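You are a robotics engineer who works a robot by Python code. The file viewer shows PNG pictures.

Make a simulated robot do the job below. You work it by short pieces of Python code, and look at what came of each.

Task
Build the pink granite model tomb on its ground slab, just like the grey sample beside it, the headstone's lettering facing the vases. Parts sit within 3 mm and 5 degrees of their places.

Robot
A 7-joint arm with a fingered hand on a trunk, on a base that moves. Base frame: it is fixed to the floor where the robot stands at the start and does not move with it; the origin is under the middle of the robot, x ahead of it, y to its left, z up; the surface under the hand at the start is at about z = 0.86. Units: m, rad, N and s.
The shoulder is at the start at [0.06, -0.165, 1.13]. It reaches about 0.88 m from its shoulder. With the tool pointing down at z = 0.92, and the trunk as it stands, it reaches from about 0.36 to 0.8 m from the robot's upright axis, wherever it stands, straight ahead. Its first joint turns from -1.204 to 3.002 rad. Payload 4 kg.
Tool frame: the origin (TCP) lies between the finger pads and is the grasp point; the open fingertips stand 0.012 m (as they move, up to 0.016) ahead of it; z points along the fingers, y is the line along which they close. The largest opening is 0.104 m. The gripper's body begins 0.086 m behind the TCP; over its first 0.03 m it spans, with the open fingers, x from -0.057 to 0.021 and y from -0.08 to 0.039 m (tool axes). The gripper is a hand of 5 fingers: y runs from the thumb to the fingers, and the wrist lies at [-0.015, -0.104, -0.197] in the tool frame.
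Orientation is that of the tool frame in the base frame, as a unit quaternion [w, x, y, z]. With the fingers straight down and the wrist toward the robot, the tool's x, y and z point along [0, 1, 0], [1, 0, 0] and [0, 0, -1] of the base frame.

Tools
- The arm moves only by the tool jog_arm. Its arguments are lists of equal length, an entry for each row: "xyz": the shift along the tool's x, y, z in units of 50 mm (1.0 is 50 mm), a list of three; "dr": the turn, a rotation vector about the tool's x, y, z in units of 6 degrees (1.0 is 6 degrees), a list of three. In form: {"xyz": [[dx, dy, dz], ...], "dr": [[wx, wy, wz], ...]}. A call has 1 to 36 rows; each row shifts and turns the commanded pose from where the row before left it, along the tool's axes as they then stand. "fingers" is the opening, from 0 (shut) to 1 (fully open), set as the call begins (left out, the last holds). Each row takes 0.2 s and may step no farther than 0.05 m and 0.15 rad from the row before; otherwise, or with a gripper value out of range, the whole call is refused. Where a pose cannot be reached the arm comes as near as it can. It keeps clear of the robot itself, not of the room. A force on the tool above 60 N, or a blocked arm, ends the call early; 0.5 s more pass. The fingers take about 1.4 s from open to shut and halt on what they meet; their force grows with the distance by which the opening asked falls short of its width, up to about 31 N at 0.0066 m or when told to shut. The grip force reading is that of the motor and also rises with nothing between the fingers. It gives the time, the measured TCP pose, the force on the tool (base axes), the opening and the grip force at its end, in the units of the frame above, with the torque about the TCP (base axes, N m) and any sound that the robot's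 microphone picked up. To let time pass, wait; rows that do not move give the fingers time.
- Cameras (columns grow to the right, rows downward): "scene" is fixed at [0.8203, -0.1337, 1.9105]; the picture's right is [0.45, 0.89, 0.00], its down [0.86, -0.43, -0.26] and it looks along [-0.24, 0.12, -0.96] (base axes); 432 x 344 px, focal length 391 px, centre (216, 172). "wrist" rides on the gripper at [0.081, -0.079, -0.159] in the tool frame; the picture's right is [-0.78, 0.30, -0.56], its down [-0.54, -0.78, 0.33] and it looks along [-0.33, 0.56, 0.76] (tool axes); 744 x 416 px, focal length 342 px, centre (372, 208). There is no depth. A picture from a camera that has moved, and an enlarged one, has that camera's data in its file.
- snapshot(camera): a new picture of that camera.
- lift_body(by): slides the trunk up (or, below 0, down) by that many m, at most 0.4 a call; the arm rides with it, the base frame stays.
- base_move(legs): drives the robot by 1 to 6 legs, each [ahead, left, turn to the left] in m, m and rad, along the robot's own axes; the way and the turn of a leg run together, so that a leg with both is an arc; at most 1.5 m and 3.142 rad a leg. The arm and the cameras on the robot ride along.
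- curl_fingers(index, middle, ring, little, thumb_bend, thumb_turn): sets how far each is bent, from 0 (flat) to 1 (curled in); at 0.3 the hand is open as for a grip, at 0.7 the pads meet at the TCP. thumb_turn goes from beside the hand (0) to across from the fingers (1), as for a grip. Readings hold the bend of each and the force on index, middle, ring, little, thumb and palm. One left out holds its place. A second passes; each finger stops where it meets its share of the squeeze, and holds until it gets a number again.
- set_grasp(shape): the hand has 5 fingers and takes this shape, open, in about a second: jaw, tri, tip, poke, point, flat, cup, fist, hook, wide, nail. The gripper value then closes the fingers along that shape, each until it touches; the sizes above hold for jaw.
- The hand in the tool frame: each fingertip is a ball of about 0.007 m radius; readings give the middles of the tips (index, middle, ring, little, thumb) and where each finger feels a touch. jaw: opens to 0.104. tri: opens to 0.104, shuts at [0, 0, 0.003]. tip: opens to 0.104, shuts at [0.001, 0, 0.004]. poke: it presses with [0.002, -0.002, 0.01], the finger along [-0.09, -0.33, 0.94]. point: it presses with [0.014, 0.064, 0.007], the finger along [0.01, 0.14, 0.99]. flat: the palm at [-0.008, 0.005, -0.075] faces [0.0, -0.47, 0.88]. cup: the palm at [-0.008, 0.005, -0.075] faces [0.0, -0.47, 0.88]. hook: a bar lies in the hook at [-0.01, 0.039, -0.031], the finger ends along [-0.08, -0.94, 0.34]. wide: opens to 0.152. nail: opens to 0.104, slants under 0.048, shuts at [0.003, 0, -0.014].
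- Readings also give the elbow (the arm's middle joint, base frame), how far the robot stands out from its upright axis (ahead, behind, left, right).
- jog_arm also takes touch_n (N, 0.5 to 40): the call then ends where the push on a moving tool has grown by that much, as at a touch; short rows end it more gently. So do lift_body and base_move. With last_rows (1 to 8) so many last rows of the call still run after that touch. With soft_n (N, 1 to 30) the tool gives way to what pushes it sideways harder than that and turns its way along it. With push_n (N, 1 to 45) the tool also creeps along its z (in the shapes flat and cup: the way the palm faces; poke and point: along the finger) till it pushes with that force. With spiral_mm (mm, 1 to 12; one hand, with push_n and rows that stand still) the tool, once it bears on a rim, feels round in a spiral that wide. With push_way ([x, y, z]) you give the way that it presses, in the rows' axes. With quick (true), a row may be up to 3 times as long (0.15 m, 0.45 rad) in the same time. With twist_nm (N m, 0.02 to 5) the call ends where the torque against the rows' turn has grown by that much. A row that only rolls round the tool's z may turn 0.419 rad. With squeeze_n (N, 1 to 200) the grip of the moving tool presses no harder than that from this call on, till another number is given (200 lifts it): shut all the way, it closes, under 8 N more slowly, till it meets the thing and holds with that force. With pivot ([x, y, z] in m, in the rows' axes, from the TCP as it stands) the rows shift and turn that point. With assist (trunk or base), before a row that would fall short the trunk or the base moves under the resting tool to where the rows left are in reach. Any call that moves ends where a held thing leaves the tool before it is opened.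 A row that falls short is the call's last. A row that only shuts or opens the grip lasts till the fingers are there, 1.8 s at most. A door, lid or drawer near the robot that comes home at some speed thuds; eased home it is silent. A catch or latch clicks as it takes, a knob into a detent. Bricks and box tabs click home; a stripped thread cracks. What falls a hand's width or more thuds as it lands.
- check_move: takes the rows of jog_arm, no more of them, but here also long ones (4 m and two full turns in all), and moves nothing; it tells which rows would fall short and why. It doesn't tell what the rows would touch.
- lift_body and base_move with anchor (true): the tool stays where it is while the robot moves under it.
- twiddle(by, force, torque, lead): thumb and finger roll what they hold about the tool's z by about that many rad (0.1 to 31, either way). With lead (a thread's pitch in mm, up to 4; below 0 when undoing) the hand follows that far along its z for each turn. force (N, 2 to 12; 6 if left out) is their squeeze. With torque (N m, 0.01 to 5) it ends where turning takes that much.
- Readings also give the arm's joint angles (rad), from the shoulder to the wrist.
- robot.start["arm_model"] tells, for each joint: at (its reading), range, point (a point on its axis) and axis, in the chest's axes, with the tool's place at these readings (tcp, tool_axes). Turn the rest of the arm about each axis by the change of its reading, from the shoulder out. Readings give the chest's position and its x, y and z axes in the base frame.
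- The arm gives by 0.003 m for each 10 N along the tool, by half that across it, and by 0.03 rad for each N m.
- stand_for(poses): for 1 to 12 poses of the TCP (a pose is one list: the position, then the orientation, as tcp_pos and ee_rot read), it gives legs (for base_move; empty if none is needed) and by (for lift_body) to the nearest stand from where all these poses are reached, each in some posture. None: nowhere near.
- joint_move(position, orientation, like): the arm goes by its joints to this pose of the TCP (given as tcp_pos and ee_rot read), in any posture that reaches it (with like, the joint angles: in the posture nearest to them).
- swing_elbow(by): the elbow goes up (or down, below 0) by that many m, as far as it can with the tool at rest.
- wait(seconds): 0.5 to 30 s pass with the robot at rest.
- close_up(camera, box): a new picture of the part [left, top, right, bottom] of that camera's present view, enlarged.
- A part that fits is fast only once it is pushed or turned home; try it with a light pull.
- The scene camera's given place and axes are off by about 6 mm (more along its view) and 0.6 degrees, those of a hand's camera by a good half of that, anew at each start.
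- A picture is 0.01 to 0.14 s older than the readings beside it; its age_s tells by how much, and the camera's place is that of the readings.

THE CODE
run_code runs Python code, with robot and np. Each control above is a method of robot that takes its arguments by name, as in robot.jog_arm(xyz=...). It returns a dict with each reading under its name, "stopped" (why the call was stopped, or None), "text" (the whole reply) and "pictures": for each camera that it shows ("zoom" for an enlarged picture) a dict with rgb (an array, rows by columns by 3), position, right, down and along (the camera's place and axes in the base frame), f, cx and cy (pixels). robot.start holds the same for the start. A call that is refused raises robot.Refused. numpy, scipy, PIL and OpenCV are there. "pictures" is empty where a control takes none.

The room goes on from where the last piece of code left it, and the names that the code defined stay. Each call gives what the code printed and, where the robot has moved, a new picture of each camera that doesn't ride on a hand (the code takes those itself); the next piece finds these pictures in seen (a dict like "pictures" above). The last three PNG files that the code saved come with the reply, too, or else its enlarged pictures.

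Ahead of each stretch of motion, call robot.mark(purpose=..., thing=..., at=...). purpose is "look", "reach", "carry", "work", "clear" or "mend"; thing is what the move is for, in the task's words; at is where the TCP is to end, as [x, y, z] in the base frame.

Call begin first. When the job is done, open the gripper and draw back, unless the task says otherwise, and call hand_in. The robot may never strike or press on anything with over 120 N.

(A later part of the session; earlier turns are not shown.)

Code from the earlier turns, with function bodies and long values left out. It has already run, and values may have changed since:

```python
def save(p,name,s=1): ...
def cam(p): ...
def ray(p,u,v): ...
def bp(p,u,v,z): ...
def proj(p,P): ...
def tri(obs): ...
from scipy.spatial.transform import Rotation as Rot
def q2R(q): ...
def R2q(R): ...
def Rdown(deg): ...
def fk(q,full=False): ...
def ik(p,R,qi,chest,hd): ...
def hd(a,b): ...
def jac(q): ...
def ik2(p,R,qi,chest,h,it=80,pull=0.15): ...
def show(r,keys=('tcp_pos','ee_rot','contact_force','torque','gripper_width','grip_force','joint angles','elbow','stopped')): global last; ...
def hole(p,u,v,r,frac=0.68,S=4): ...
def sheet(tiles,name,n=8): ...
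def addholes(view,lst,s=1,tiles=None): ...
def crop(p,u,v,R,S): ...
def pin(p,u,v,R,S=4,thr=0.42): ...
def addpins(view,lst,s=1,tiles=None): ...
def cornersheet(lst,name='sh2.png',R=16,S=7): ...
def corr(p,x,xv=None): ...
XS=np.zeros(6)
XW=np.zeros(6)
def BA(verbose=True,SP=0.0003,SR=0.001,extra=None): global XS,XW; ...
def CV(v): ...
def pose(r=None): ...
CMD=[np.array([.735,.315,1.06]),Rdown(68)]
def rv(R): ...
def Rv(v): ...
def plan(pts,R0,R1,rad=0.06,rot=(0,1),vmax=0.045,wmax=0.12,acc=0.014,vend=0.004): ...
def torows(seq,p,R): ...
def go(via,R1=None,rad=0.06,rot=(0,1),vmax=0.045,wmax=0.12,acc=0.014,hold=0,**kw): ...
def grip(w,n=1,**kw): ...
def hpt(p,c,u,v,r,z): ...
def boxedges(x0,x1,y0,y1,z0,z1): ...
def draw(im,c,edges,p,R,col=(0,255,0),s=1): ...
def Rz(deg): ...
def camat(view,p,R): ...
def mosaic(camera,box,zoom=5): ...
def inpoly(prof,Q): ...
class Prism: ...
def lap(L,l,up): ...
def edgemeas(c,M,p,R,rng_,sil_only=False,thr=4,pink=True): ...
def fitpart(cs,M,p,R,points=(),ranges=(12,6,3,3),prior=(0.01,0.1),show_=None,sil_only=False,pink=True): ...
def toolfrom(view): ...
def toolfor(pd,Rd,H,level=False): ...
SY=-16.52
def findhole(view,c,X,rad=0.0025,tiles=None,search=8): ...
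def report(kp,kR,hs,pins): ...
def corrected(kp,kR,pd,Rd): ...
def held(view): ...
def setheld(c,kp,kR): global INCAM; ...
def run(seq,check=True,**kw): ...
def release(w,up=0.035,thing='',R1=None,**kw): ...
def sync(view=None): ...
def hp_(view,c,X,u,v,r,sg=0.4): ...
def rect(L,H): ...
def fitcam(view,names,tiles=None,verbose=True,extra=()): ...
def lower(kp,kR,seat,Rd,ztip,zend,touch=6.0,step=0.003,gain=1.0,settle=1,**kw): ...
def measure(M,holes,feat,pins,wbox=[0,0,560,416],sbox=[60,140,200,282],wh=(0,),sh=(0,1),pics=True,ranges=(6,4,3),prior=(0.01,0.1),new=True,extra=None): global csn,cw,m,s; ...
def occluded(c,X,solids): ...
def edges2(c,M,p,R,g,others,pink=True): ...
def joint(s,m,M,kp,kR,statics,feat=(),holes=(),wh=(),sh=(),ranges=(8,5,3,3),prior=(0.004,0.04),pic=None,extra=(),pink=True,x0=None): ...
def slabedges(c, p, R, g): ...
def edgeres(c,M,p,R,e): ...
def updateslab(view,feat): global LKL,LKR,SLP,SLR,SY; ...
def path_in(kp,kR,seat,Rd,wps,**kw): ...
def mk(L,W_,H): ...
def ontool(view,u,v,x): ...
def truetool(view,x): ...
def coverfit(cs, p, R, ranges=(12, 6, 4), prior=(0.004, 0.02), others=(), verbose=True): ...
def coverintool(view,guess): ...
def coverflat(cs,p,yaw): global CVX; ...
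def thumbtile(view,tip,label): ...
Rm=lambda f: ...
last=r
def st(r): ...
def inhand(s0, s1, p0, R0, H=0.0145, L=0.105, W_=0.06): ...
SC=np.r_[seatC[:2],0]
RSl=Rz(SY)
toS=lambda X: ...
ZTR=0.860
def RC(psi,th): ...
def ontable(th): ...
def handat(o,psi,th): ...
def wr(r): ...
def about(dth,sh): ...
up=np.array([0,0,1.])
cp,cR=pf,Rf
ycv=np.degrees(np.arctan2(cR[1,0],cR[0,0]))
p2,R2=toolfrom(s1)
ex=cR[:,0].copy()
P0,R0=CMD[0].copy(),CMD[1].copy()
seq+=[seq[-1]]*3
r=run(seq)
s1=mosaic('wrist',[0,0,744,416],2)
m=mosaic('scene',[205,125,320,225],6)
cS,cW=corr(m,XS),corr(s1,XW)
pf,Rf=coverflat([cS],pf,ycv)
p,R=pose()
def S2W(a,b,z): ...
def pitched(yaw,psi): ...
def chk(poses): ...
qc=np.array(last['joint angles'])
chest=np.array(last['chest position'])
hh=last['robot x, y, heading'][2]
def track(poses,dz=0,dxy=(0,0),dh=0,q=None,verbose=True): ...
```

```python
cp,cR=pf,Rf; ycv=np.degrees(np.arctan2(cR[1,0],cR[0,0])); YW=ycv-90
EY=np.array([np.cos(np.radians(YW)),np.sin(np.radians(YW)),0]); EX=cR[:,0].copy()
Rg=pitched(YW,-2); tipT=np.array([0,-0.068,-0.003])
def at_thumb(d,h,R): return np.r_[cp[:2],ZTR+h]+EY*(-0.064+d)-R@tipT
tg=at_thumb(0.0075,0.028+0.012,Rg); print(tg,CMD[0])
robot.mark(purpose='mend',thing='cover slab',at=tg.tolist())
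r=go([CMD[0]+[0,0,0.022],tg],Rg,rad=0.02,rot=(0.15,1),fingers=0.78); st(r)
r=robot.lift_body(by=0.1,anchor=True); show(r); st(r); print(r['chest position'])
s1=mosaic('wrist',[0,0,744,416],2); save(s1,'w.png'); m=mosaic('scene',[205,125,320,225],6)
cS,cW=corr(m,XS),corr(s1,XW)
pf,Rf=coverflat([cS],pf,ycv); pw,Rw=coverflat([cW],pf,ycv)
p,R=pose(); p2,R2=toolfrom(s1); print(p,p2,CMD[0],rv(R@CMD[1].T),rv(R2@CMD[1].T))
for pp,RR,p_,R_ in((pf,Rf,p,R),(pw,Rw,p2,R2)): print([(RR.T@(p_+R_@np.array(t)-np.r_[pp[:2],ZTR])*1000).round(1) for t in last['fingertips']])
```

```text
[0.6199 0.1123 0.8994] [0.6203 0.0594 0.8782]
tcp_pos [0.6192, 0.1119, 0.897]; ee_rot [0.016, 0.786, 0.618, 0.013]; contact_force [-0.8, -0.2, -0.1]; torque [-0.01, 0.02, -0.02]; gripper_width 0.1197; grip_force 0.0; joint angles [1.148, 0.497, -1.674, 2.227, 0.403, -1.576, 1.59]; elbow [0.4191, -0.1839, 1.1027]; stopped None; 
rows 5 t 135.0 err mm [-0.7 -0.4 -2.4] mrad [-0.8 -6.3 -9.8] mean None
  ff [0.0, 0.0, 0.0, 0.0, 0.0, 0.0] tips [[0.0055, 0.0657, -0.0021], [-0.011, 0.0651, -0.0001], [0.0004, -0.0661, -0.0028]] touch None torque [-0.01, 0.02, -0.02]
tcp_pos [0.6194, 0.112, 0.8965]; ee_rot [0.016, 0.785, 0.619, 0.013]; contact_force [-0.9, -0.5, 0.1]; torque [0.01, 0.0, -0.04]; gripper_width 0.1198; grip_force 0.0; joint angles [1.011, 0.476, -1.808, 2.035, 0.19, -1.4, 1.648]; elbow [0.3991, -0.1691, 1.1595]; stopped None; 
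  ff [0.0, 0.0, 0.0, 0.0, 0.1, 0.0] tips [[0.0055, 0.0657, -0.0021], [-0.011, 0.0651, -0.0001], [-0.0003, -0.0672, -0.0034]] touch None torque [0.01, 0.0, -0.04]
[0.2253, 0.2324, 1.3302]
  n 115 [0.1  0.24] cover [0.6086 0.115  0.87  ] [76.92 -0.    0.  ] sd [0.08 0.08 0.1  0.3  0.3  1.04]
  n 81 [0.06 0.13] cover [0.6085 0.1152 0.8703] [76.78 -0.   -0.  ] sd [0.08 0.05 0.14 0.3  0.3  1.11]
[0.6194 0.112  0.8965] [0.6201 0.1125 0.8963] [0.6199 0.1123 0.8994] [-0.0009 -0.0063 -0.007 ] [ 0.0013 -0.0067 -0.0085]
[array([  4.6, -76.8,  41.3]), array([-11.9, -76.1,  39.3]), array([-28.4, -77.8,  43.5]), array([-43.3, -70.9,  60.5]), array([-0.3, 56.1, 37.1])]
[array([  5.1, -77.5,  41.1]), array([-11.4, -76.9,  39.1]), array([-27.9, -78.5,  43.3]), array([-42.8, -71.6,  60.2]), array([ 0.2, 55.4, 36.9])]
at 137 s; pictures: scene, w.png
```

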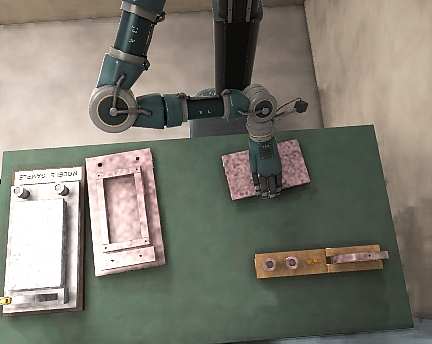

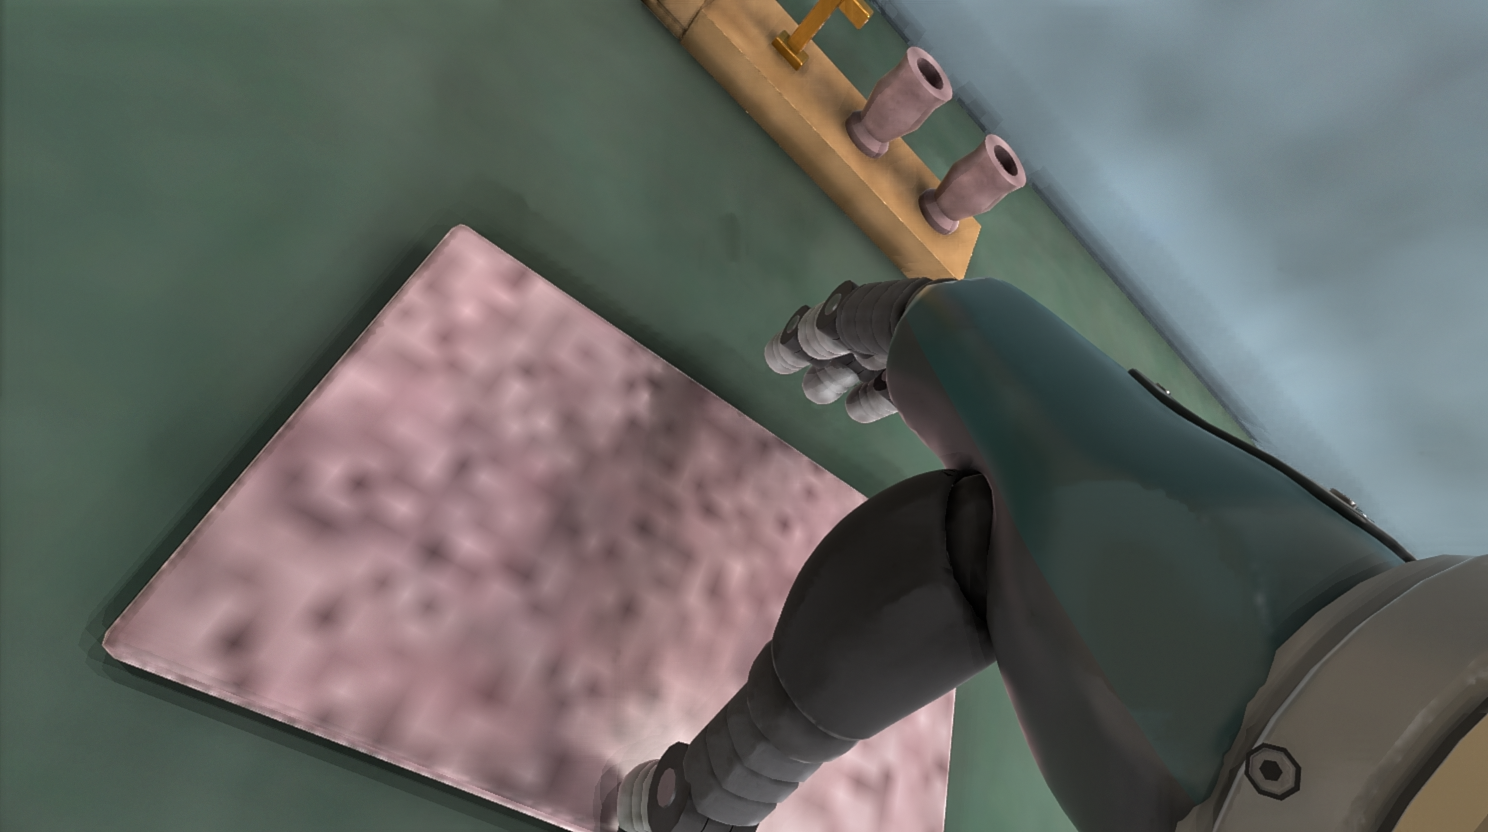

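```python
CMD[0]=(p+p2)/2; CMD[1]=Rv((rv(R@CMD[1].T)+rv(R2@CMD[1].T))/2*0.8)@CMD[1]
P0=CMD[0].copy()
seq=[(P0-EY*dy/1000-up*dz/1000,Rg) for dy,dz in((0.8,4),(1.3,8),(1.4,11),(1.6,14),(2.0,16.5),(2.6,19),(3.3,21),(4.0,23),(4.3,24.5))]; seq+=[seq[-1]]*2
robot.mark(purpose='work',thing='cover slab',at=seq[-1][0].tolist())
r=run(seq,touch_n=40); st(r); wr(r)
def look(pa,Ra,box=[205,125,320,225],rg=(16,10,6,4)):
    global s1,m,cS,cW
    s1=mosaic('wrist',[0,0,744,416],2); m=mosaic('scene',box,6); save(s1,'w.png'); save(m,'s.png'); cS,cW=corr(m,XS),corr(s1,XW)
look(None,None)
```

```text
tcp_pos [0.6193, 0.1125, 0.8814]; ee_rot [0.002, 0.782, 0.623, 0.002]; contact_force [2.1, -1.0, 20.8]; torque [0.29, 1.38, 0.07]; gripper_width 0.119; grip_force 0.1; joint angles [0.991, 0.473, -1.805, 1.991, 0.215, -1.36, 1.623]; elbow [0.4017, -0.1678, 1.1545]; stopped None; 
rows 11 t 139.9 err mm [ 3.7 -0.7  9.5] mrad [ 7.2 28.4  3. ] mean [4.25, -1.33, 19.84]
  ff [0.0, 0.0, 0.0, 0.0, 19.3, 0.0] tips [[0.0055, 0.0657, -0.0021], [-0.011, 0.0651, -0.0001], [-0.0012, -0.0692, -0.0032]] touch [None, None, None, None, [-0.0009, -0.0708, 0.0018]] torque [0.29, 1.38, 0.07]
  F tool [ -0.33   4.55 -19.81] T tool [ 1.41  -0.025 -0.069] F base [ 4.25 -1.33 19.84]
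at 140 s; pictures: scene, w.png, s.png
```

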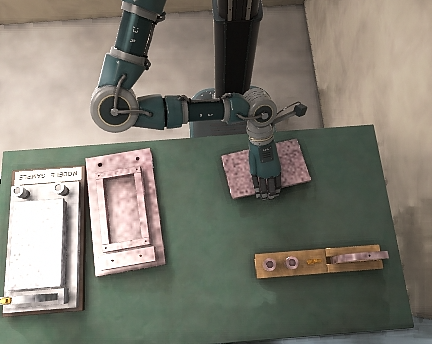

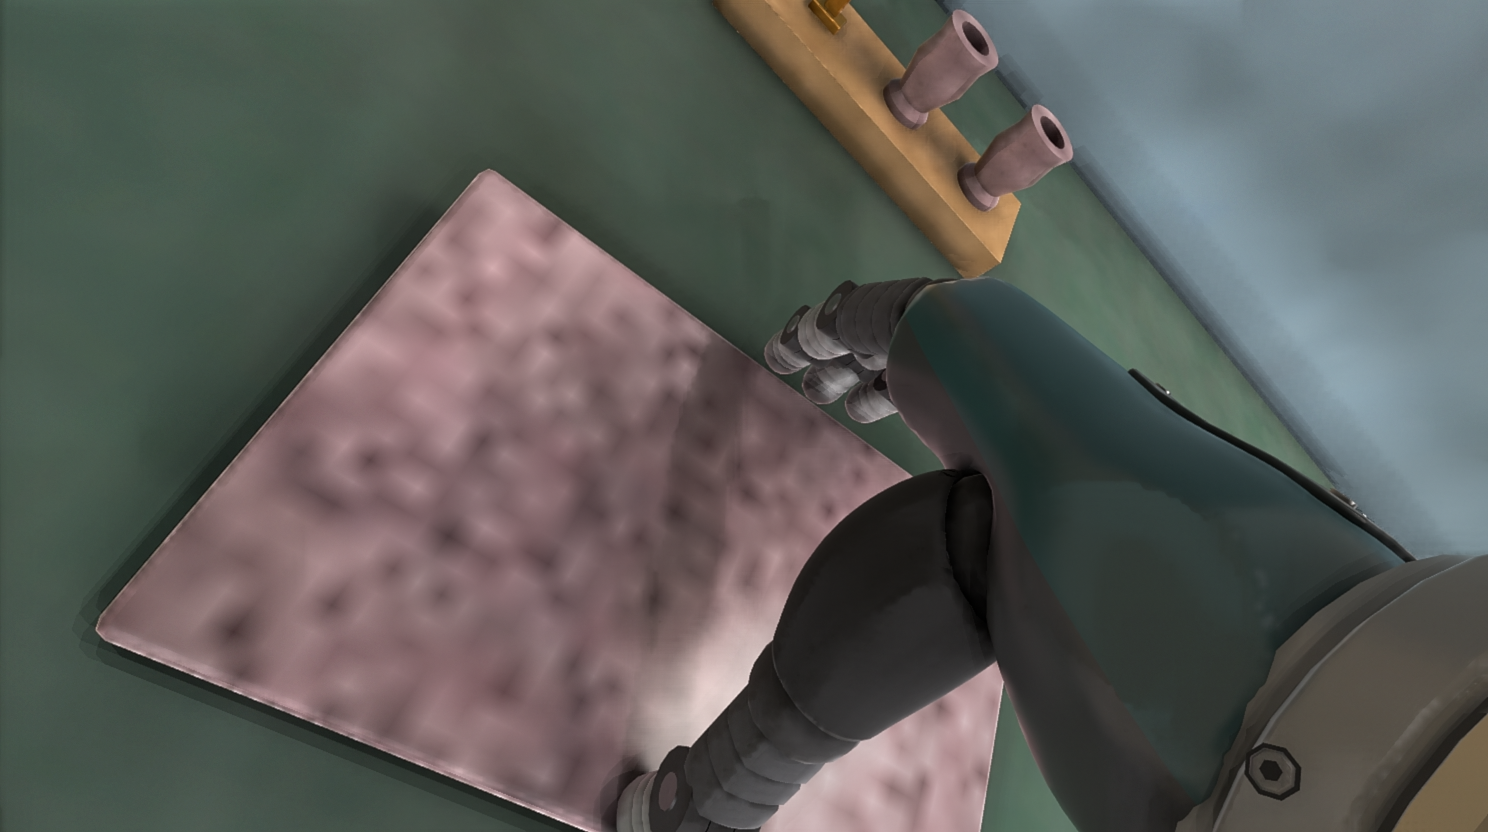

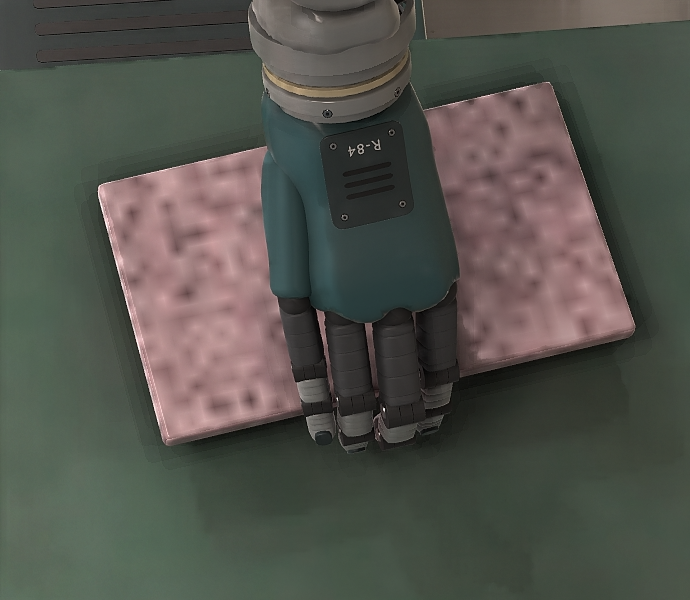

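```python
def coverstate(p0,R0,rg=(16,10,6,4),prior=(0.006,0.1),cs=None):
    pa,Ra=coverfit(cs or [cS,cW],p0,R0,ranges=rg,prior=prior)
    p,R=pose(); o=pa-[0,0,0.0032]
    print('  tips in cover',[(Ra.T@(p+R@np.array(t)-o)*1000).round(1).tolist() for t in last['fingertips']])
    print('  touch in cover',[None if t is None else (Ra.T@(p+R@np.array(t)-o)*1000).round(1).tolist() for t in last.get('touch',[])])
    print('  tips z',[round((p+R@np.array(t))[2]-ZTR,4) for t in last['fingertips']],'corners z',[round((o+Ra@[x,y,0])[2]-ZTR,4) for x,y in((.109,.064),(-.109,.064),(.109,-.064),(-.109,-.064))])
    return pa,Ra
def rolled(th,c=None):
    c=cp if c is None else c; R=cR@Rv([-np.radians(th),0,0]); pv=np.r_[c[:2],0.8705]+cR@[0,0.0415,-0.007]; return pv-R@[0,0.0415,-0.007],R
for t in(3,8): pa,Ra=coverstate(*rolled(t))
```

```text
n 116 [0.15 0.47]  n 46 [0.39 0.96] cover [0.6076 0.115  0.8736] [76.9   0.03 -5.22] sd [0.08 0.08 0.23 2.55 3.93 1.04]
  tips in cover [[5.9, -78.5, 6.3], [-10.6, -77.8, 4.4], [-27.1, -80.1, 8.4], [-42.0, -78.6, 28.0], [-1.3, 55.8, 18.9]]
  touch in cover [None, None, None, None, [-1.0, 57.8, 14.1]]
  tips z [np.float64(0.0239), np.float64(0.0219), np.float64(0.0261), np.float64(0.0455), np.float64(0.0242)] corners z [np.float64(0.0046), np.float64(0.0047), np.float64(0.0162), np.float64(0.0163)]
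  n 116 [0.14 0.45]  n 47 [0.38 0.97] cover [0.6076 0.115  0.8737] [76.9   0.03 -5.23] sd [0.08 0.07 0.22 2.52 3.88 1.  ]
  tips in cover [[5.9, -78.5, 6.3], [-10.6, -77.8, 4.3], [-27.1, -80.1, 8.3], [-41.9, -78.6, 28.0], [-1.2, 55.8, 18.9]]
  touch in cover [None, None, None, None, [-0.9, 57.8, 14.1]]
  tips z [np.float64(0.0239), np.float64(0.0219), np.float64(0.0261), np.float64(0.0455), np.float64(0.0242)] corners z [np.float64(0.0046), np.float64(0.0047), np.float64(0.0163), np.float64(0.0164)]
at 140 s; pictures: none, as the robot has not moved
```

```python
print(last['bend'])
P0=CMD[0].copy()
seq=[(P0-EY*dy/1000-up*dz/1000,Rg) for dy,dz in((0.7,1.2),(1.4,2.4),(2.0,3.3))]; seq+=[seq[-1]]*2
robot.mark(purpose='work',thing='cover slab',at=seq[-1][0].tolist())
r=run(seq,squeeze_n=12); st(r); wr(r)
look(None,None)
for t in(10,15): pa,Ra=coverstate(*rolled(t))
```

```text
[0.27, 0.26, 0.25, 0.2, 0.02, 0.98]
tcp_pos [0.6161, 0.1151, 0.8775]; ee_rot [0.002, 0.781, 0.625, 0.0]; contact_force [1.0, -2.5, 20.4]; torque [0.25, 1.33, 0.17]; gripper_width 0.1189; grip_force 0.0; joint angles [0.983, 0.469, -1.81, 1.988, 0.206, -1.358, 1.623]; elbow [0.3989, -0.1648, 1.149]; stopped None; 
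rows 5 t 141.4 err mm [2.5 1.4 8.9] mrad [ 4.6 31.5  7.3] mean [0.48, -2.42, 21.08]
  ff [0.1, 0.0, 0.0, 0.0, 19.2, 0.1] tips [[0.0055, 0.0657, -0.0021], [-0.011, 0.0651, -0.0001], [-0.0012, -0.0692, -0.0032]] touch [None, None, None, None, [-0.0012, -0.0683, 0.0013]] torque [0.25, 1.33, 0.17]
  F tool [ -2.31   1.06 -21.07] T tool [ 1.352 -0.047 -0.174] F base [ 0.48 -2.42 21.08]
  n 114 [0.48 1.02]  n 71 [0.46 0.9 ] cover [0.6049 0.1163 0.8798] [ 76.97  -0.12 -15.41] sd [0.06 0.06 0.16 3.17 2.77 0.87]
  tips in cover [[7.2, -74.9, -17.4], [-9.3, -73.9, -19.1], [-25.7, -77.0, -15.5], [-40.5, -79.1, 4.2], [-0.3, 54.9, 19.1]]
  touch in cover [None, None, None, None, [-0.3, 55.2, 14.6]]
  tips z [np.float64(0.0198), np.float64(0.0178), np.float64(0.0221), np.float64(0.0416), np.float64(0.0205)] corners z [np.float64(-0.0001), np.float64(-0.0006), np.float64(0.0339), np.float64(0.0334)]
  n 114 [0.47 1.01]  n 72 [0.45 0.89] cover [0.6049 0.1164 0.8798] [ 76.97  -0.12 -15.41] sd [0.06 0.06 0.16 3.09 2.75 0.82]
  tips in cover [[7.2, -74.9, -17.4], [-9.3, -73.9, -19.1], [-25.7, -77.0, -15.5], [-40.5, -79.1, 4.2], [-0.3, 54.9, 19.1]]
  touch in cover [None, None, None, None, [-0.3, 55.2, 14.6]]
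  tips z [np.float64(0.0198), np.float64(0.0178), np.float64(0.0221), np.float64(0.0416), np.float64(0.0205)] corners z [np.float64(-0.0002), np.float64(-0.0006), np.float64(0.0339), np.float64(0.0334)]
at 141 s; pictures: scene, w.png, s.png
```

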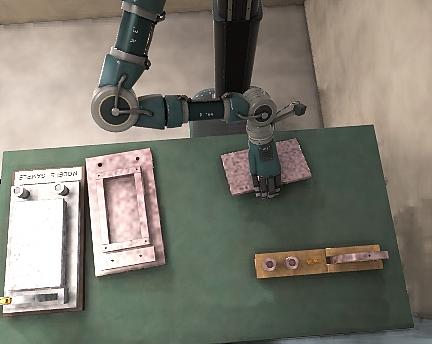

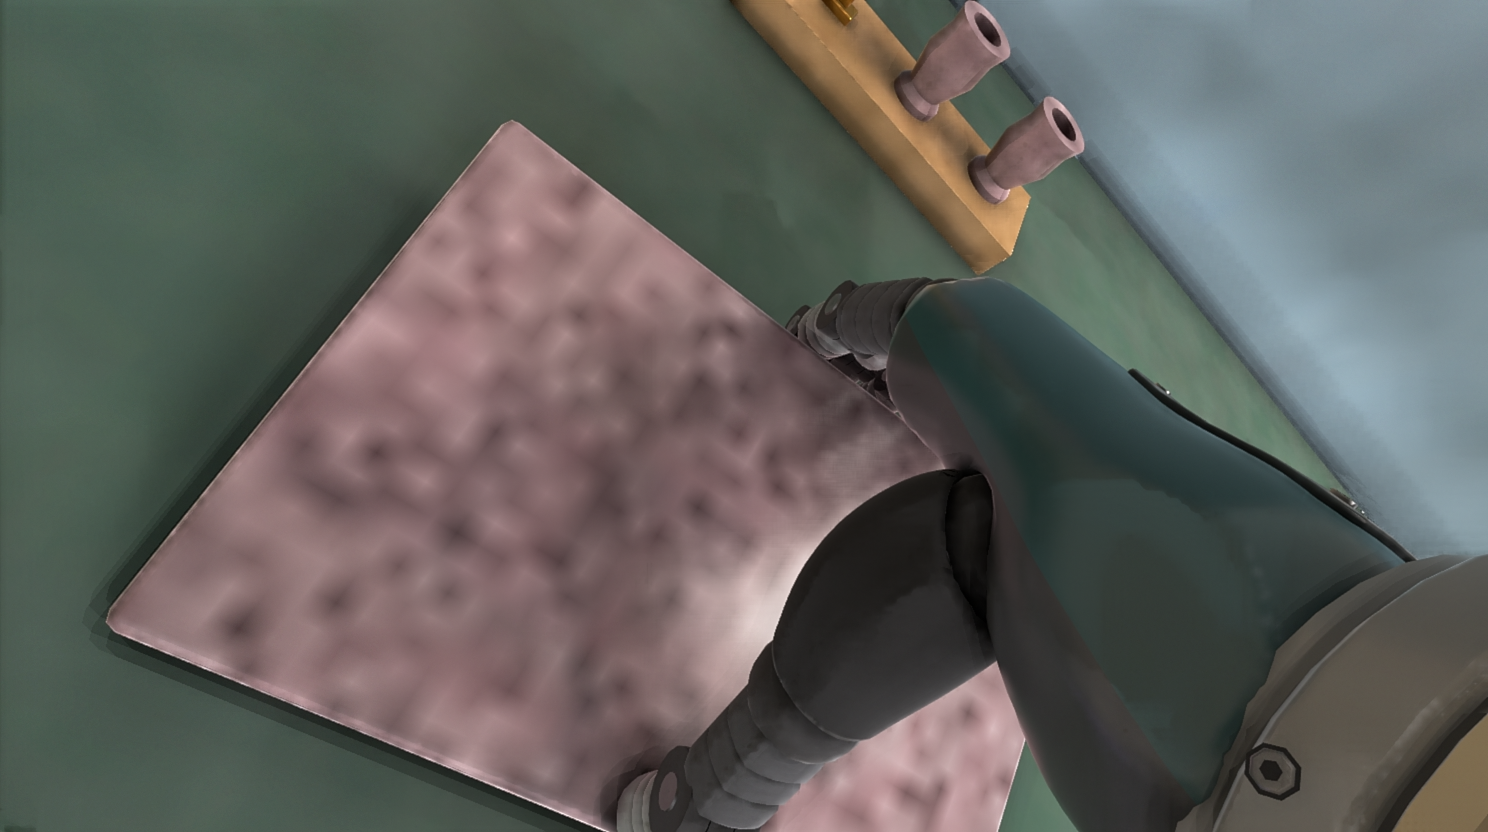

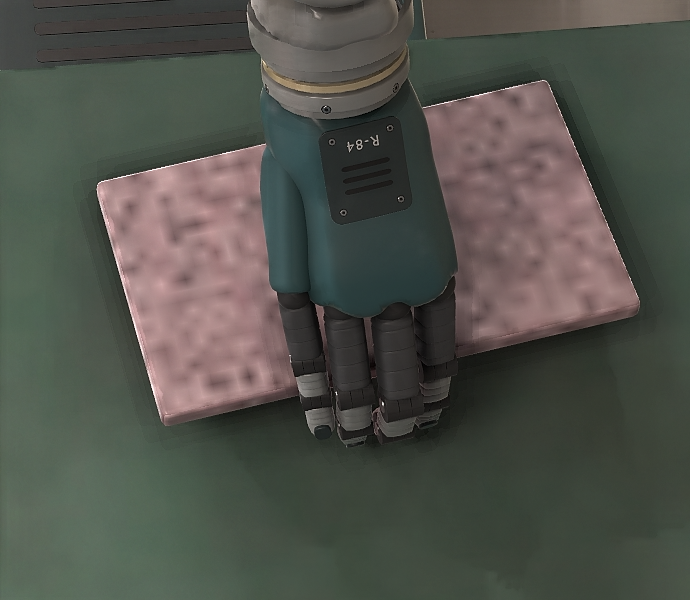

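```python
robot.mark(purpose='reach',thing='cover slab',at=pose()[0].tolist())
r=robot.curl_fingers(index=0.40,middle=0.40,ring=0.40); show(r); st(r); wr(r); print(r['bend'],r['fingertips'])
look(None,None)
pa,Ra=coverstate(pa,Ra)
```

```text
tcp_pos [0.6174, 0.1134, 0.8778]; ee_rot [0.002, 0.783, 0.622, 0.001]; contact_force [4.1, -2.9, 20.3]; torque [0.32, 1.25, 0.04]; gripper_width 0.1107; grip_force 12.1; joint angles [0.983, 0.469, -1.808, 1.988, 0.202, -1.36, 1.627]; elbow [0.3989, -0.1648, 1.149]; stopped None; 
  ff [4.6, 0.1, 2.0, 0.0, 17.9, 0.0] tips [[0.0074, 0.0549, 0.0023], [-0.0109, 0.0469, 0.0043], [-0.0012, -0.0699, -0.0025]] touch [[0.0091, 0.0483, -0.0221], None, [-0.0289, 0.0485, -0.0193], None, [-0.0023, -0.0691, 0.0008]] torque [0.32, 1.25, 0.04]
  F tool [ -2.08   2.64 -20.53] T tool [ 1.29   0.029 -0.041] F base [ 2.02 -2.58 20.54]
[0.34, 0.4, 0.38, 0.2, 0.08, 0.98] [[0.0074, 0.0549, 0.0023], [-0.0109, 0.0469, 0.0043], [-0.0267, 0.0486, -0.0001], [-0.0423, 0.0638, -0.0238], [-0.0012, -0.0699, -0.0025]]
  n 114 [0.21 0.67]  n 70 [0.45 4.47] cover [0.6047 0.1157 0.8809] [ 76.94   0.15 -16.02] sd [0.07 0.05 0.14 2.   2.48 0.95]
  tips in cover [[8.0, -64.6, -20.6], [-10.3, -56.3, -20.4], [-26.1, -59.2, -16.6], [-41.8, -80.2, 2.0], [-0.6, 54.2, 17.9]]
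  touch in cover [[9.7, -64.9, 4.7], None, [-28.3, -64.3, 1.9], None, [-1.7, 54.3, 14.5]]
  tips z [np.float64(0.0157), np.float64(0.0137), np.float64(0.0181), np.float64(0.0419), np.float64(0.02)] corners z [np.float64(-0.0002), np.float64(0.0004), np.float64(0.0351), np.float64(0.0357)]
at 143 s; pictures: scene, w.png, s.png
```

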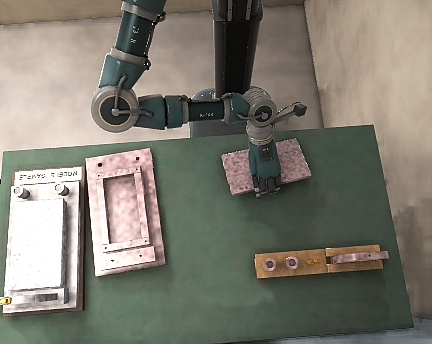

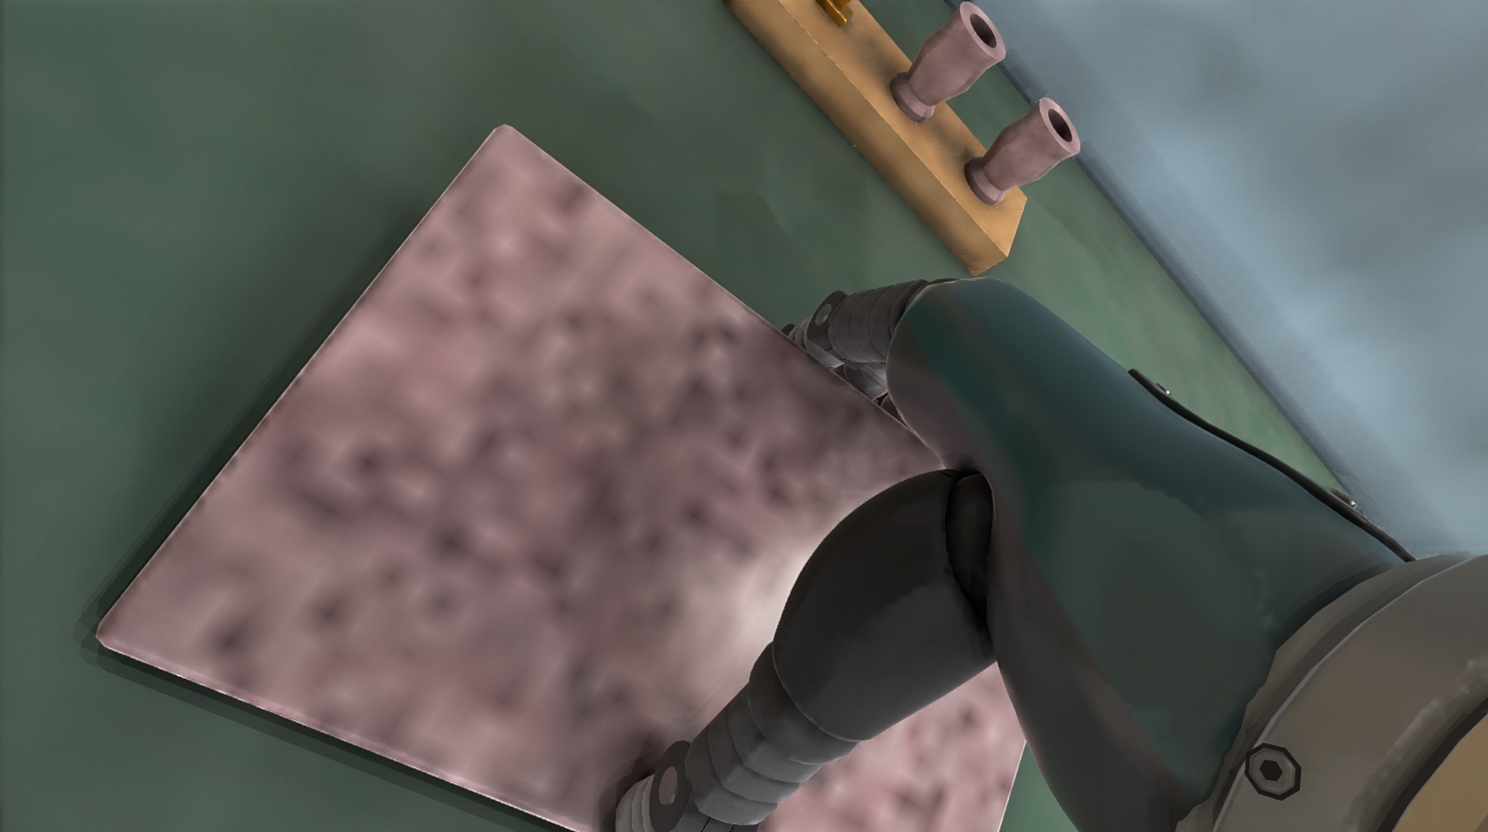

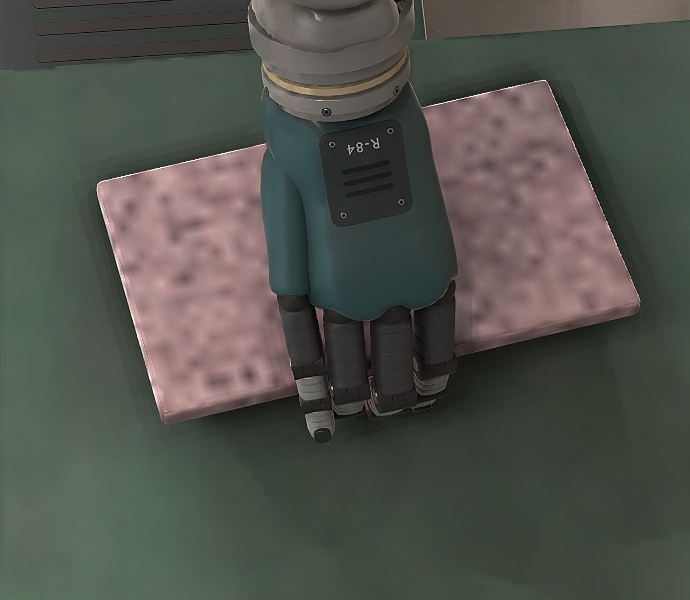

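```python
P0=CMD[0].copy()
seq=[(P0+up*0.001,Rg)]
robot.mark(purpose='work',thing='cover slab',at=(P0+EY*0.016+up*0.012).tolist())
r=run(seq,squeeze_n=16); st(r); wr(r)
r=robot.curl_fingers(index=0.68,middle=0.68,ring=0.68); show(r); st(r); wr(r); print(r['bend'],r['fingertips'])
```

```text
tcp_pos [0.6177, 0.113, 0.878]; ee_rot [0.004, 0.782, 0.623, 0.004]; contact_force [5.3, -2.6, 18.5]; torque [0.31, 1.16, 0.14]; gripper_width 0.1103; grip_force 12.1; joint angles [0.981, 0.471, -1.808, 1.99, 0.197, -1.358, 1.628]; elbow [0.3976, -0.1681, 1.1518]; stopped None; 
rows 1 t 143.2 err mm [ 4.1 -0.7  8.4] mrad [ 6.6 22.8  3. ] mean None
  ff [4.4, 0.1, 4.0, 0.0, 16.0, 0.1] tips [[0.0074, 0.0549, 0.0023], [-0.0108, 0.0465, 0.0039], [-0.0012, -0.0699, -0.0025]] touch [[0.0092, 0.0476, -0.0213], None, [-0.0294, 0.0472, -0.0193], None, [-0.0013, -0.0684, 0.0011]] torque [0.31, 1.16, 0.14]
  F tool [ -1.33   5.95 -18.44] T tool [ 1.2    0.044 -0.138] F base [ 5.3 -2.6 18.5]
tcp_pos [0.6193, 0.1113, 0.8789]; ee_rot [0.008, 0.782, 0.624, 0.005]; contact_force [9.7, -2.9, 16.0]; torque [0.22, 1.09, 0.17]; gripper_width 0.1058; grip_force 14.5; joint angles [0.983, 0.473, -1.81, 1.988, 0.188, -1.358, 1.627]; elbow [0.3976, -0.1681, 1.1518]; stopped None; 
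  ff [4.3, 4.8, 4.8, 0.0, 13.9, 0.0] tips [[0.0075, 0.0477, 0.002], [-0.0139, 0.0414, 0.0071], [-0.0003, -0.0729, -0.004]] touch [[0.0085, 0.0461, -0.0197], [-0.0138, 0.0464, -0.0188], [-0.0284, 0.0449, -0.0183], None, [-0.0001, -0.0707, 0.0008]] torque [0.22, 1.09, 0.17]
  F tool [ -0.57   8.42 -16.74] T tool [ 1.111 -0.024 -0.173] F base [ 7.78 -2.32 16.9 ]
[0.39, 0.42, 0.44, 0.2, 0.1, 1.0] [[0.0075, 0.0477, 0.002], [-0.0139, 0.0414, 0.0071], [-0.0281, 0.041, -0.0013], [-0.0423, 0.0638, -0.0238], [-0.0003, -0.0729, -0.004]]
at 144 s; pictures: scene
```

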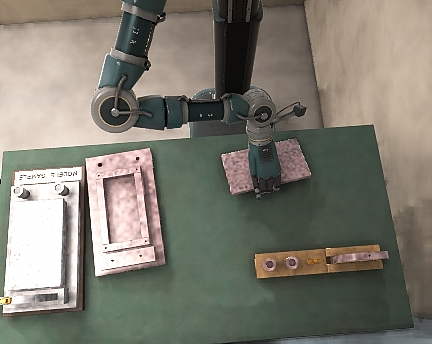

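```python
P0=CMD[0].copy()
seq=[(P0+EY*0.018*f+up*0.010*f,Rg) for f in(0.06,0.18,0.32,0.48,0.64,0.8,0.93,1,1,1)]
robot.mark(purpose='work',thing='cover slab',at=seq[-1][0].tolist())
r=run(seq); st(r); wr(r); print(r['bend'],r['fingertips'])
look(None,None)
pa,Ra=coverstate(pa,Ra)
```

```text
tcp_pos [0.6298, 0.1113, 0.8812]; ee_rot [0.003, 0.782, 0.624, 0.004]; contact_force [-4.5, 0.4, 5.9]; torque [0.33, 0.83, 0.08]; gripper_width 0.0971; grip_force 7.8; joint angles [0.998, 0.461, -1.803, 1.955, 0.223, -1.33, 1.614]; elbow [0.405, -0.1633, 1.1579]; stopped None; 
rows 10 t 146.4 err mm [-1.3  1.7  1.6] mrad [ 8.1 24.   4.6] mean [-4.68, -0.11, 5.68]
  ff [0.1, 0.6, 3.7, 0.0, 10.9, 0.0] tips [[0.0083, 0.0394, 0.0027], [-0.0132, 0.0339, 0.0096], [0.0017, -0.0719, -0.0043]] touch [None, [-0.013, 0.0379, -0.0121], [-0.0278, 0.0371, -0.0119], None, [0.0012, -0.0704, 0.0012]] torque [0.33, 0.83, 0.08]
  F tool [-1.13 -4.48 -5.73] T tool [ 0.883  0.138 -0.076] F base [-4.68 -0.11  5.68]
[0.46, 0.46, 0.49, 0.2, 0.06, 0.98] [[0.0083, 0.0394, 0.0027], [-0.0132, 0.0339, 0.0096], [-0.0277, 0.0337, 0.0004], [-0.0423, 0.0638, -0.0238], [0.0017, -0.0719, -0.0043]]
  n 126 [0.51 1.35]  n 61 [0.44 2.67] cover [0.6049 0.1152 0.879 ] [ 76.54   0.18 -13.25] sd [0.08 0.05 0.2  2.8  2.82 1.02]
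  tips in cover [[10.8, -63.4, -11.8], [-10.7, -56.8, -17.4], [-25.3, -58.7, -8.5], [-39.7, -93.5, 8.3], [2.9, 43.5, 19.5]]
  touch in cover [None, [-10.6, -65.4, 2.8], [-25.4, -64.7, 2.7], None, [2.5, 43.3, 13.8]]
  tips z [np.float64(0.0189), np.float64(0.0119), np.float64(0.0211), np.float64(0.0455), np.float64(0.0248)] corners z [np.float64(0.0008), np.float64(0.0015), np.float64(0.0302), np.float64(0.0308)]
at 146 s; pictures: scene, w.png, s.png
```

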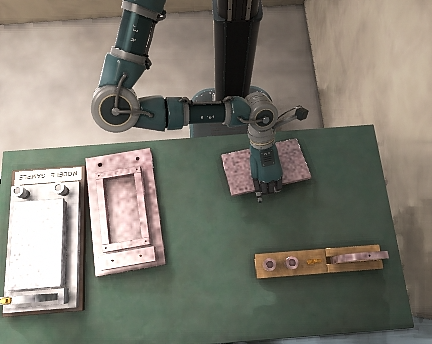

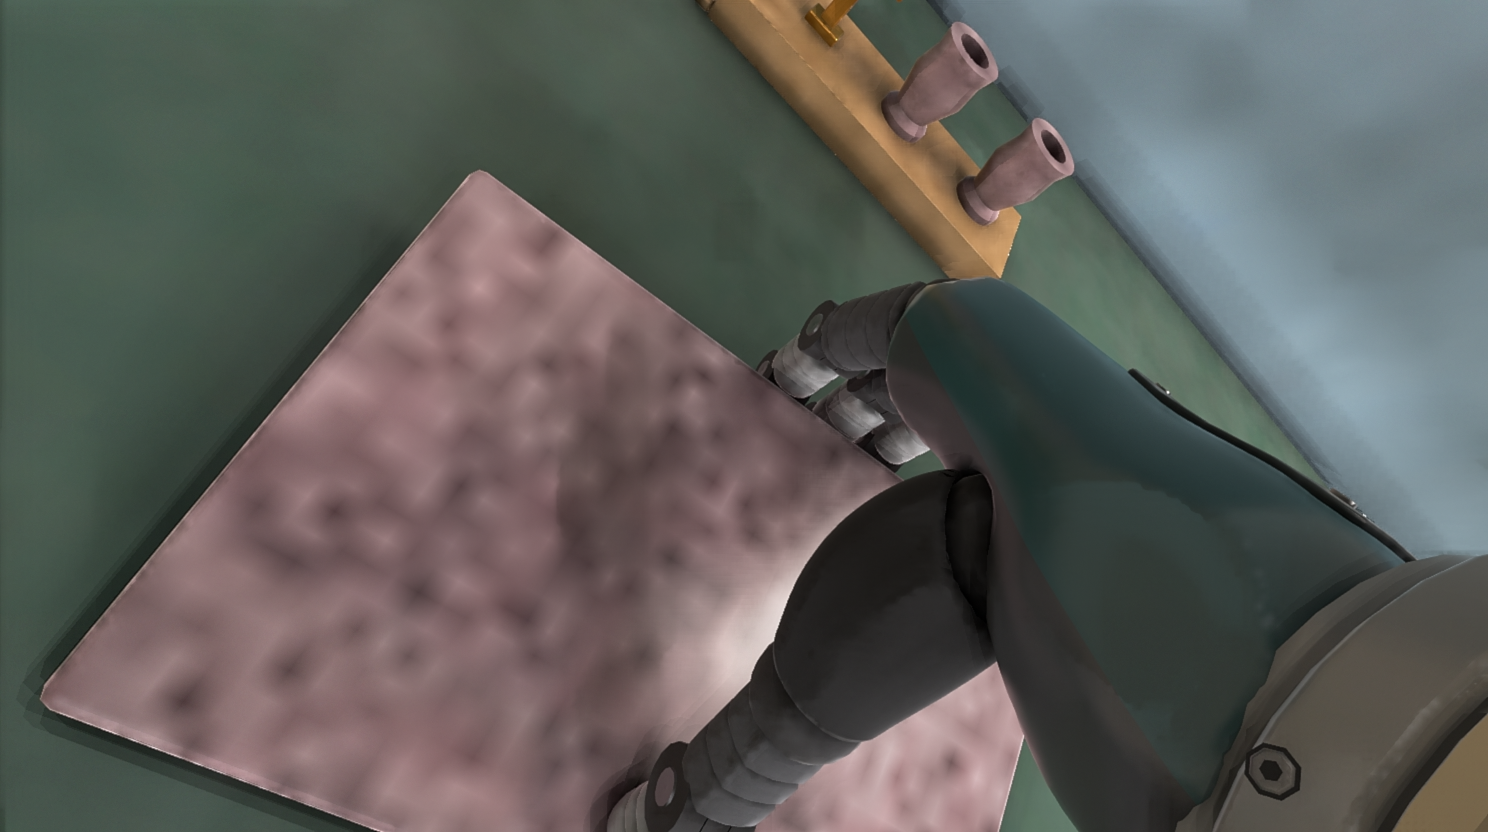

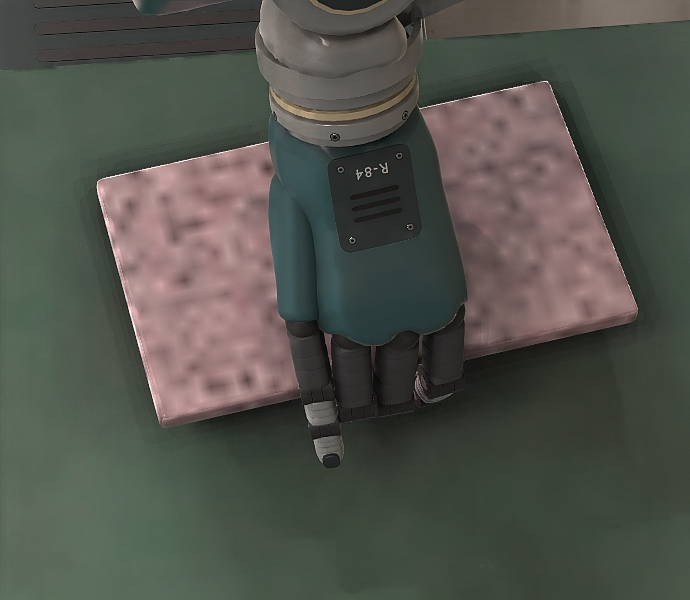

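```python
r=robot.curl_fingers(index=0.51,middle=0.48,ring=0.505); st(r); wr(r); print(r['bend'],r['fingertips'])
look(None,None)
pa,Ra=coverstate(pa,Ra)
p,R=pose(); print(p-CMD[0],rv(R@CMD[1].T))
```

```text
ff [3.8, 0.1, 3.9, 0.0, 10.1, 0.0] tips [[0.0055, 0.0356, 0.0052], [-0.0116, 0.0395, 0.0064], [0.0001, -0.0713, -0.0038]] touch [[0.0063, 0.0355, -0.0102], None, [-0.0277, 0.035, -0.0102], None, [0.0008, -0.0712, 0.0013]] torque [0.31, 0.8, 0.12]
  F tool [-0.95 -2.76 -5.82] T tool [ 0.849  0.126 -0.117] F base [-2.98 -0.31  5.78]
[0.47, 0.44, 0.5, 0.2, 0.06, 0.98] [[0.0055, 0.0356, 0.0052], [-0.0116, 0.0395, 0.0064], [-0.0266, 0.0331, 0.0008], [-0.0423, 0.0638, -0.0238], [0.0001, -0.0713, -0.0038]]
  n 128 [0.54 1.18]  n 63 [0.37 0.5 ] cover [0.6052 0.115  0.8792] [ 76.41   0.19 -12.99] sd [0.06 0.05 0.13 2.28 2.53 0.74]
  tips in cover [[11.0, -63.1, -11.6], [-10.5, -56.5, -17.3], [-25.1, -58.5, -8.4], [-39.4, -93.2, 8.6], [2.9, 44.0, 19.2]]
  touch in cover [None, [-10.4, -65.1, 3.0], [-25.2, -64.4, 2.9], None, [2.5, 43.7, 13.5]]
  tips z [np.float64(0.0189), np.float64(0.0119), np.float64(0.0211), np.float64(0.0455), np.float64(0.0248)] corners z [np.float64(0.0013), np.float64(0.002), np.float64(0.03), np.float64(0.0308)]
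[-0.0013  0.0017  0.0016] [0.0081 0.024  0.0046]
at 147 s; pictures: scene, w.png, s.png
```

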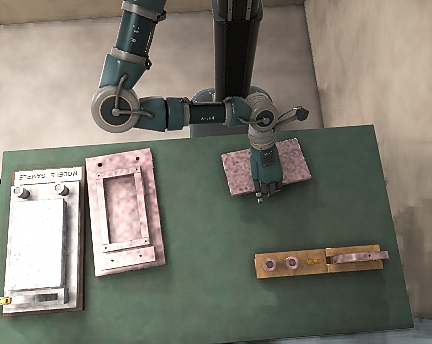

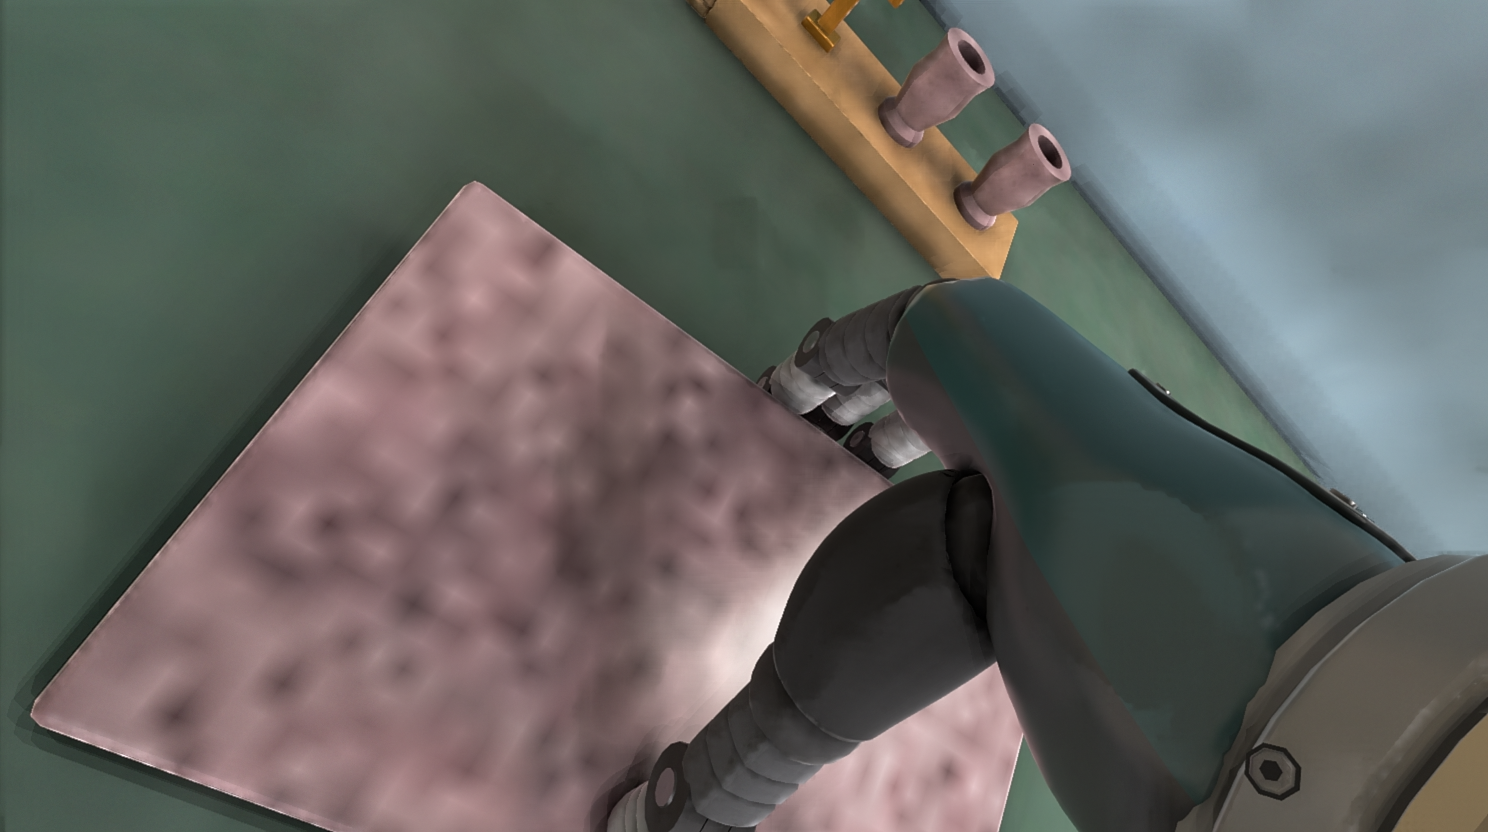

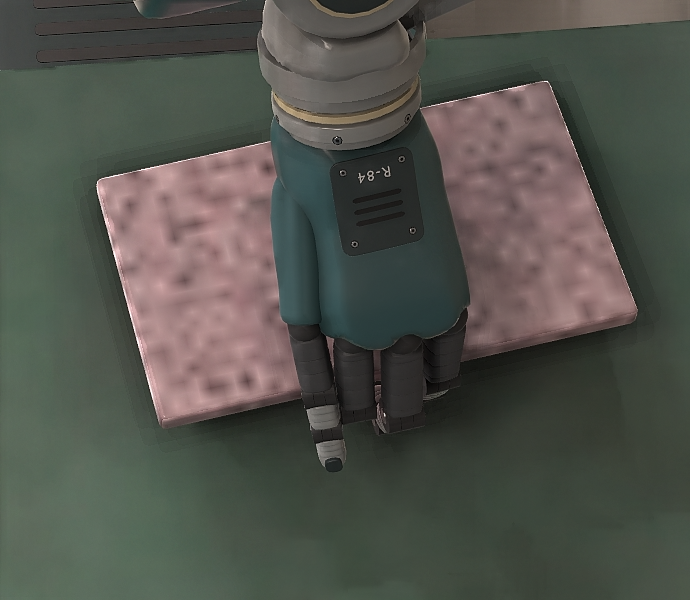

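```python
show(r)
p,R=pose(); ET=np.array([-0.01,0.0353,-0.0102]); Ew=p+R@ET
ycv=np.degrees(np.arctan2(Ra[1,0],Ra[0,0])); YW=ycv-90; cR=Rz(ycv); EX=cR[:,0].copy(); EY=-cR[:,1].copy()
o=pa-[0,0,0.0032]; Ec=Ra.T@(Ew-o); print('E in cover',Ec)
th0=-Rot.from_matrix(Ra).as_euler('ZYX',degrees=True)[2]
def RK(th): return cR@Rv([-np.radians(th),0,0])
pv1=o+RK(th0)@[0,0.0415,-0.0065]; o16=pv1-RK(16)@[0,0.0415,-0.0065]; pv2=o16+RK(16)@[0,0.063,0.001]
def plate(th): return (pv1-RK(th)@[0,0.0415,-0.0065] if th<16 else pv2-RK(th)@[0,0.063,0.001]),RK(th)
def Eat(th): o_,R_=plate(th); return o_+R_@Ec
off=EX*((CMD[0]-p)@EX)
def hand(th,psi,inb,upb=0.002):
    R_=pitched(YW,psi); return Eat(th)-R_@ET-EY*inb+up*upb+off,R_
print(CMD[0],hand(th0,-0.7,0,0)[0],pv2)
seq=[hand(th0,0.5,0.0,0.001),hand(th0,4,0.001,0.002),hand(th0+0.3,9,0.0015,0.0025),hand(th0+1,14.5,0.002,0.0025),hand(16,19,0.002,0.0025),hand(19,22,0.0025),hand(23,22.5,0.003),hand(27,22,0.003),hand(30.5,21,0.003),hand(32,20.5,0.003)]; seq+=[seq[-1]]*2
robot.mark(purpose='work',thing='cover slab',at=seq[-1][0].tolist())
r=run(seq); st(r); wr(r); print(r['bend'],r['fingertips'])
look(None,None)
o_,R_=plate(30); pa,Ra=coverstate(o_+[0,0,0.0032],R_,rg=(20,12,6,4))
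```

```text
tcp_pos [0.6317, 0.1114, 0.8815]; ee_rot [0.005, 0.782, 0.624, 0.005]; contact_force [-1.3, -0.5, 5.5]; torque [0.31, 0.8, 0.12]; gripper_width 0.094; grip_force 9.0; joint angles [1.0, 0.461, -1.801, 1.955, 0.222, -1.332, 1.614]; elbow [0.4062, -0.1659, 1.1607]; stopped None; 
E in cover [-0.0068 -0.0639  0.0018]
[0.6311 0.1096 0.8796] [0.6315 0.1099 0.8815] [0.5452 0.1295 0.8616]
tcp_pos [0.6294, 0.1101, 0.8888]; ee_rot [-0.046, 0.783, 0.619, -0.037]; contact_force [2.7, 0.5, -0.5]; torque [0.05, -0.02, 0.05]; gripper_width 0.0824; grip_force 1.4; joint angles [1.049, 0.452, -1.763, 1.932, 0.428, -1.328, 1.543]; elbow [0.4129, -0.1669, 1.1723]; stopped stopped in row 4: the held thing left the tool; the commanded pose is now the measured one; 
rows 12 t 148.5 err mm [ 0.3 -0.4  0.1] mrad [-0.6  1.6  4.3] mean None
  ff [2.0, 0.0, 0.0, 0.0, 0.1, 0.0] tips [[0.0055, 0.0331, 0.0051], [-0.0106, 0.0362, 0.0039], [0.0017, -0.065, -0.0007]] touch [[0.0049, 0.0275, 0.0055], None, None, None, None] torque [0.05, -0.02, 0.05]
  F tool [1.11 2.55 0.2 ] T tool [-0.008  0.047 -0.056] F base [ 2.7  0.5 -0.5]
[0.49, 0.48, 0.5, 0.2, 0.16, 0.99] [[0.0055, 0.0331, 0.0051], [-0.0106, 0.0362, 0.0039], [-0.0274, 0.0337, 0.0003], [-0.0424, 0.0649, -0.024], [0.0017, -0.065, -0.0007]]
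  n 112 [0.19 0.39]  n 56 [0.24 0.33] cover [0.593  0.1183 0.8702] [74.76 -0.11 -0.15] sd [0.06 0.05 0.19 3.06 4.28 0.81]
  tips in cover [[8.2, -69.3, 12.6], [-7.8, -73.1, 13.5], [-24.6, -71.6, 17.4], [-38.4, -106.0, 37.8], [1.3, 27.2, 30.2]]
  touch in cover [[7.4, -63.8, 12.9], None, None, None, None]
  tips z [np.float64(0.0198), np.float64(0.0207), np.float64(0.0246), np.float64(0.045), np.float64(0.0372)] corners z [np.float64(0.007), np.float64(0.0066), np.float64(0.0074), np.float64(0.007)]
at 149 s; pictures: scene, w.png, s.png
```

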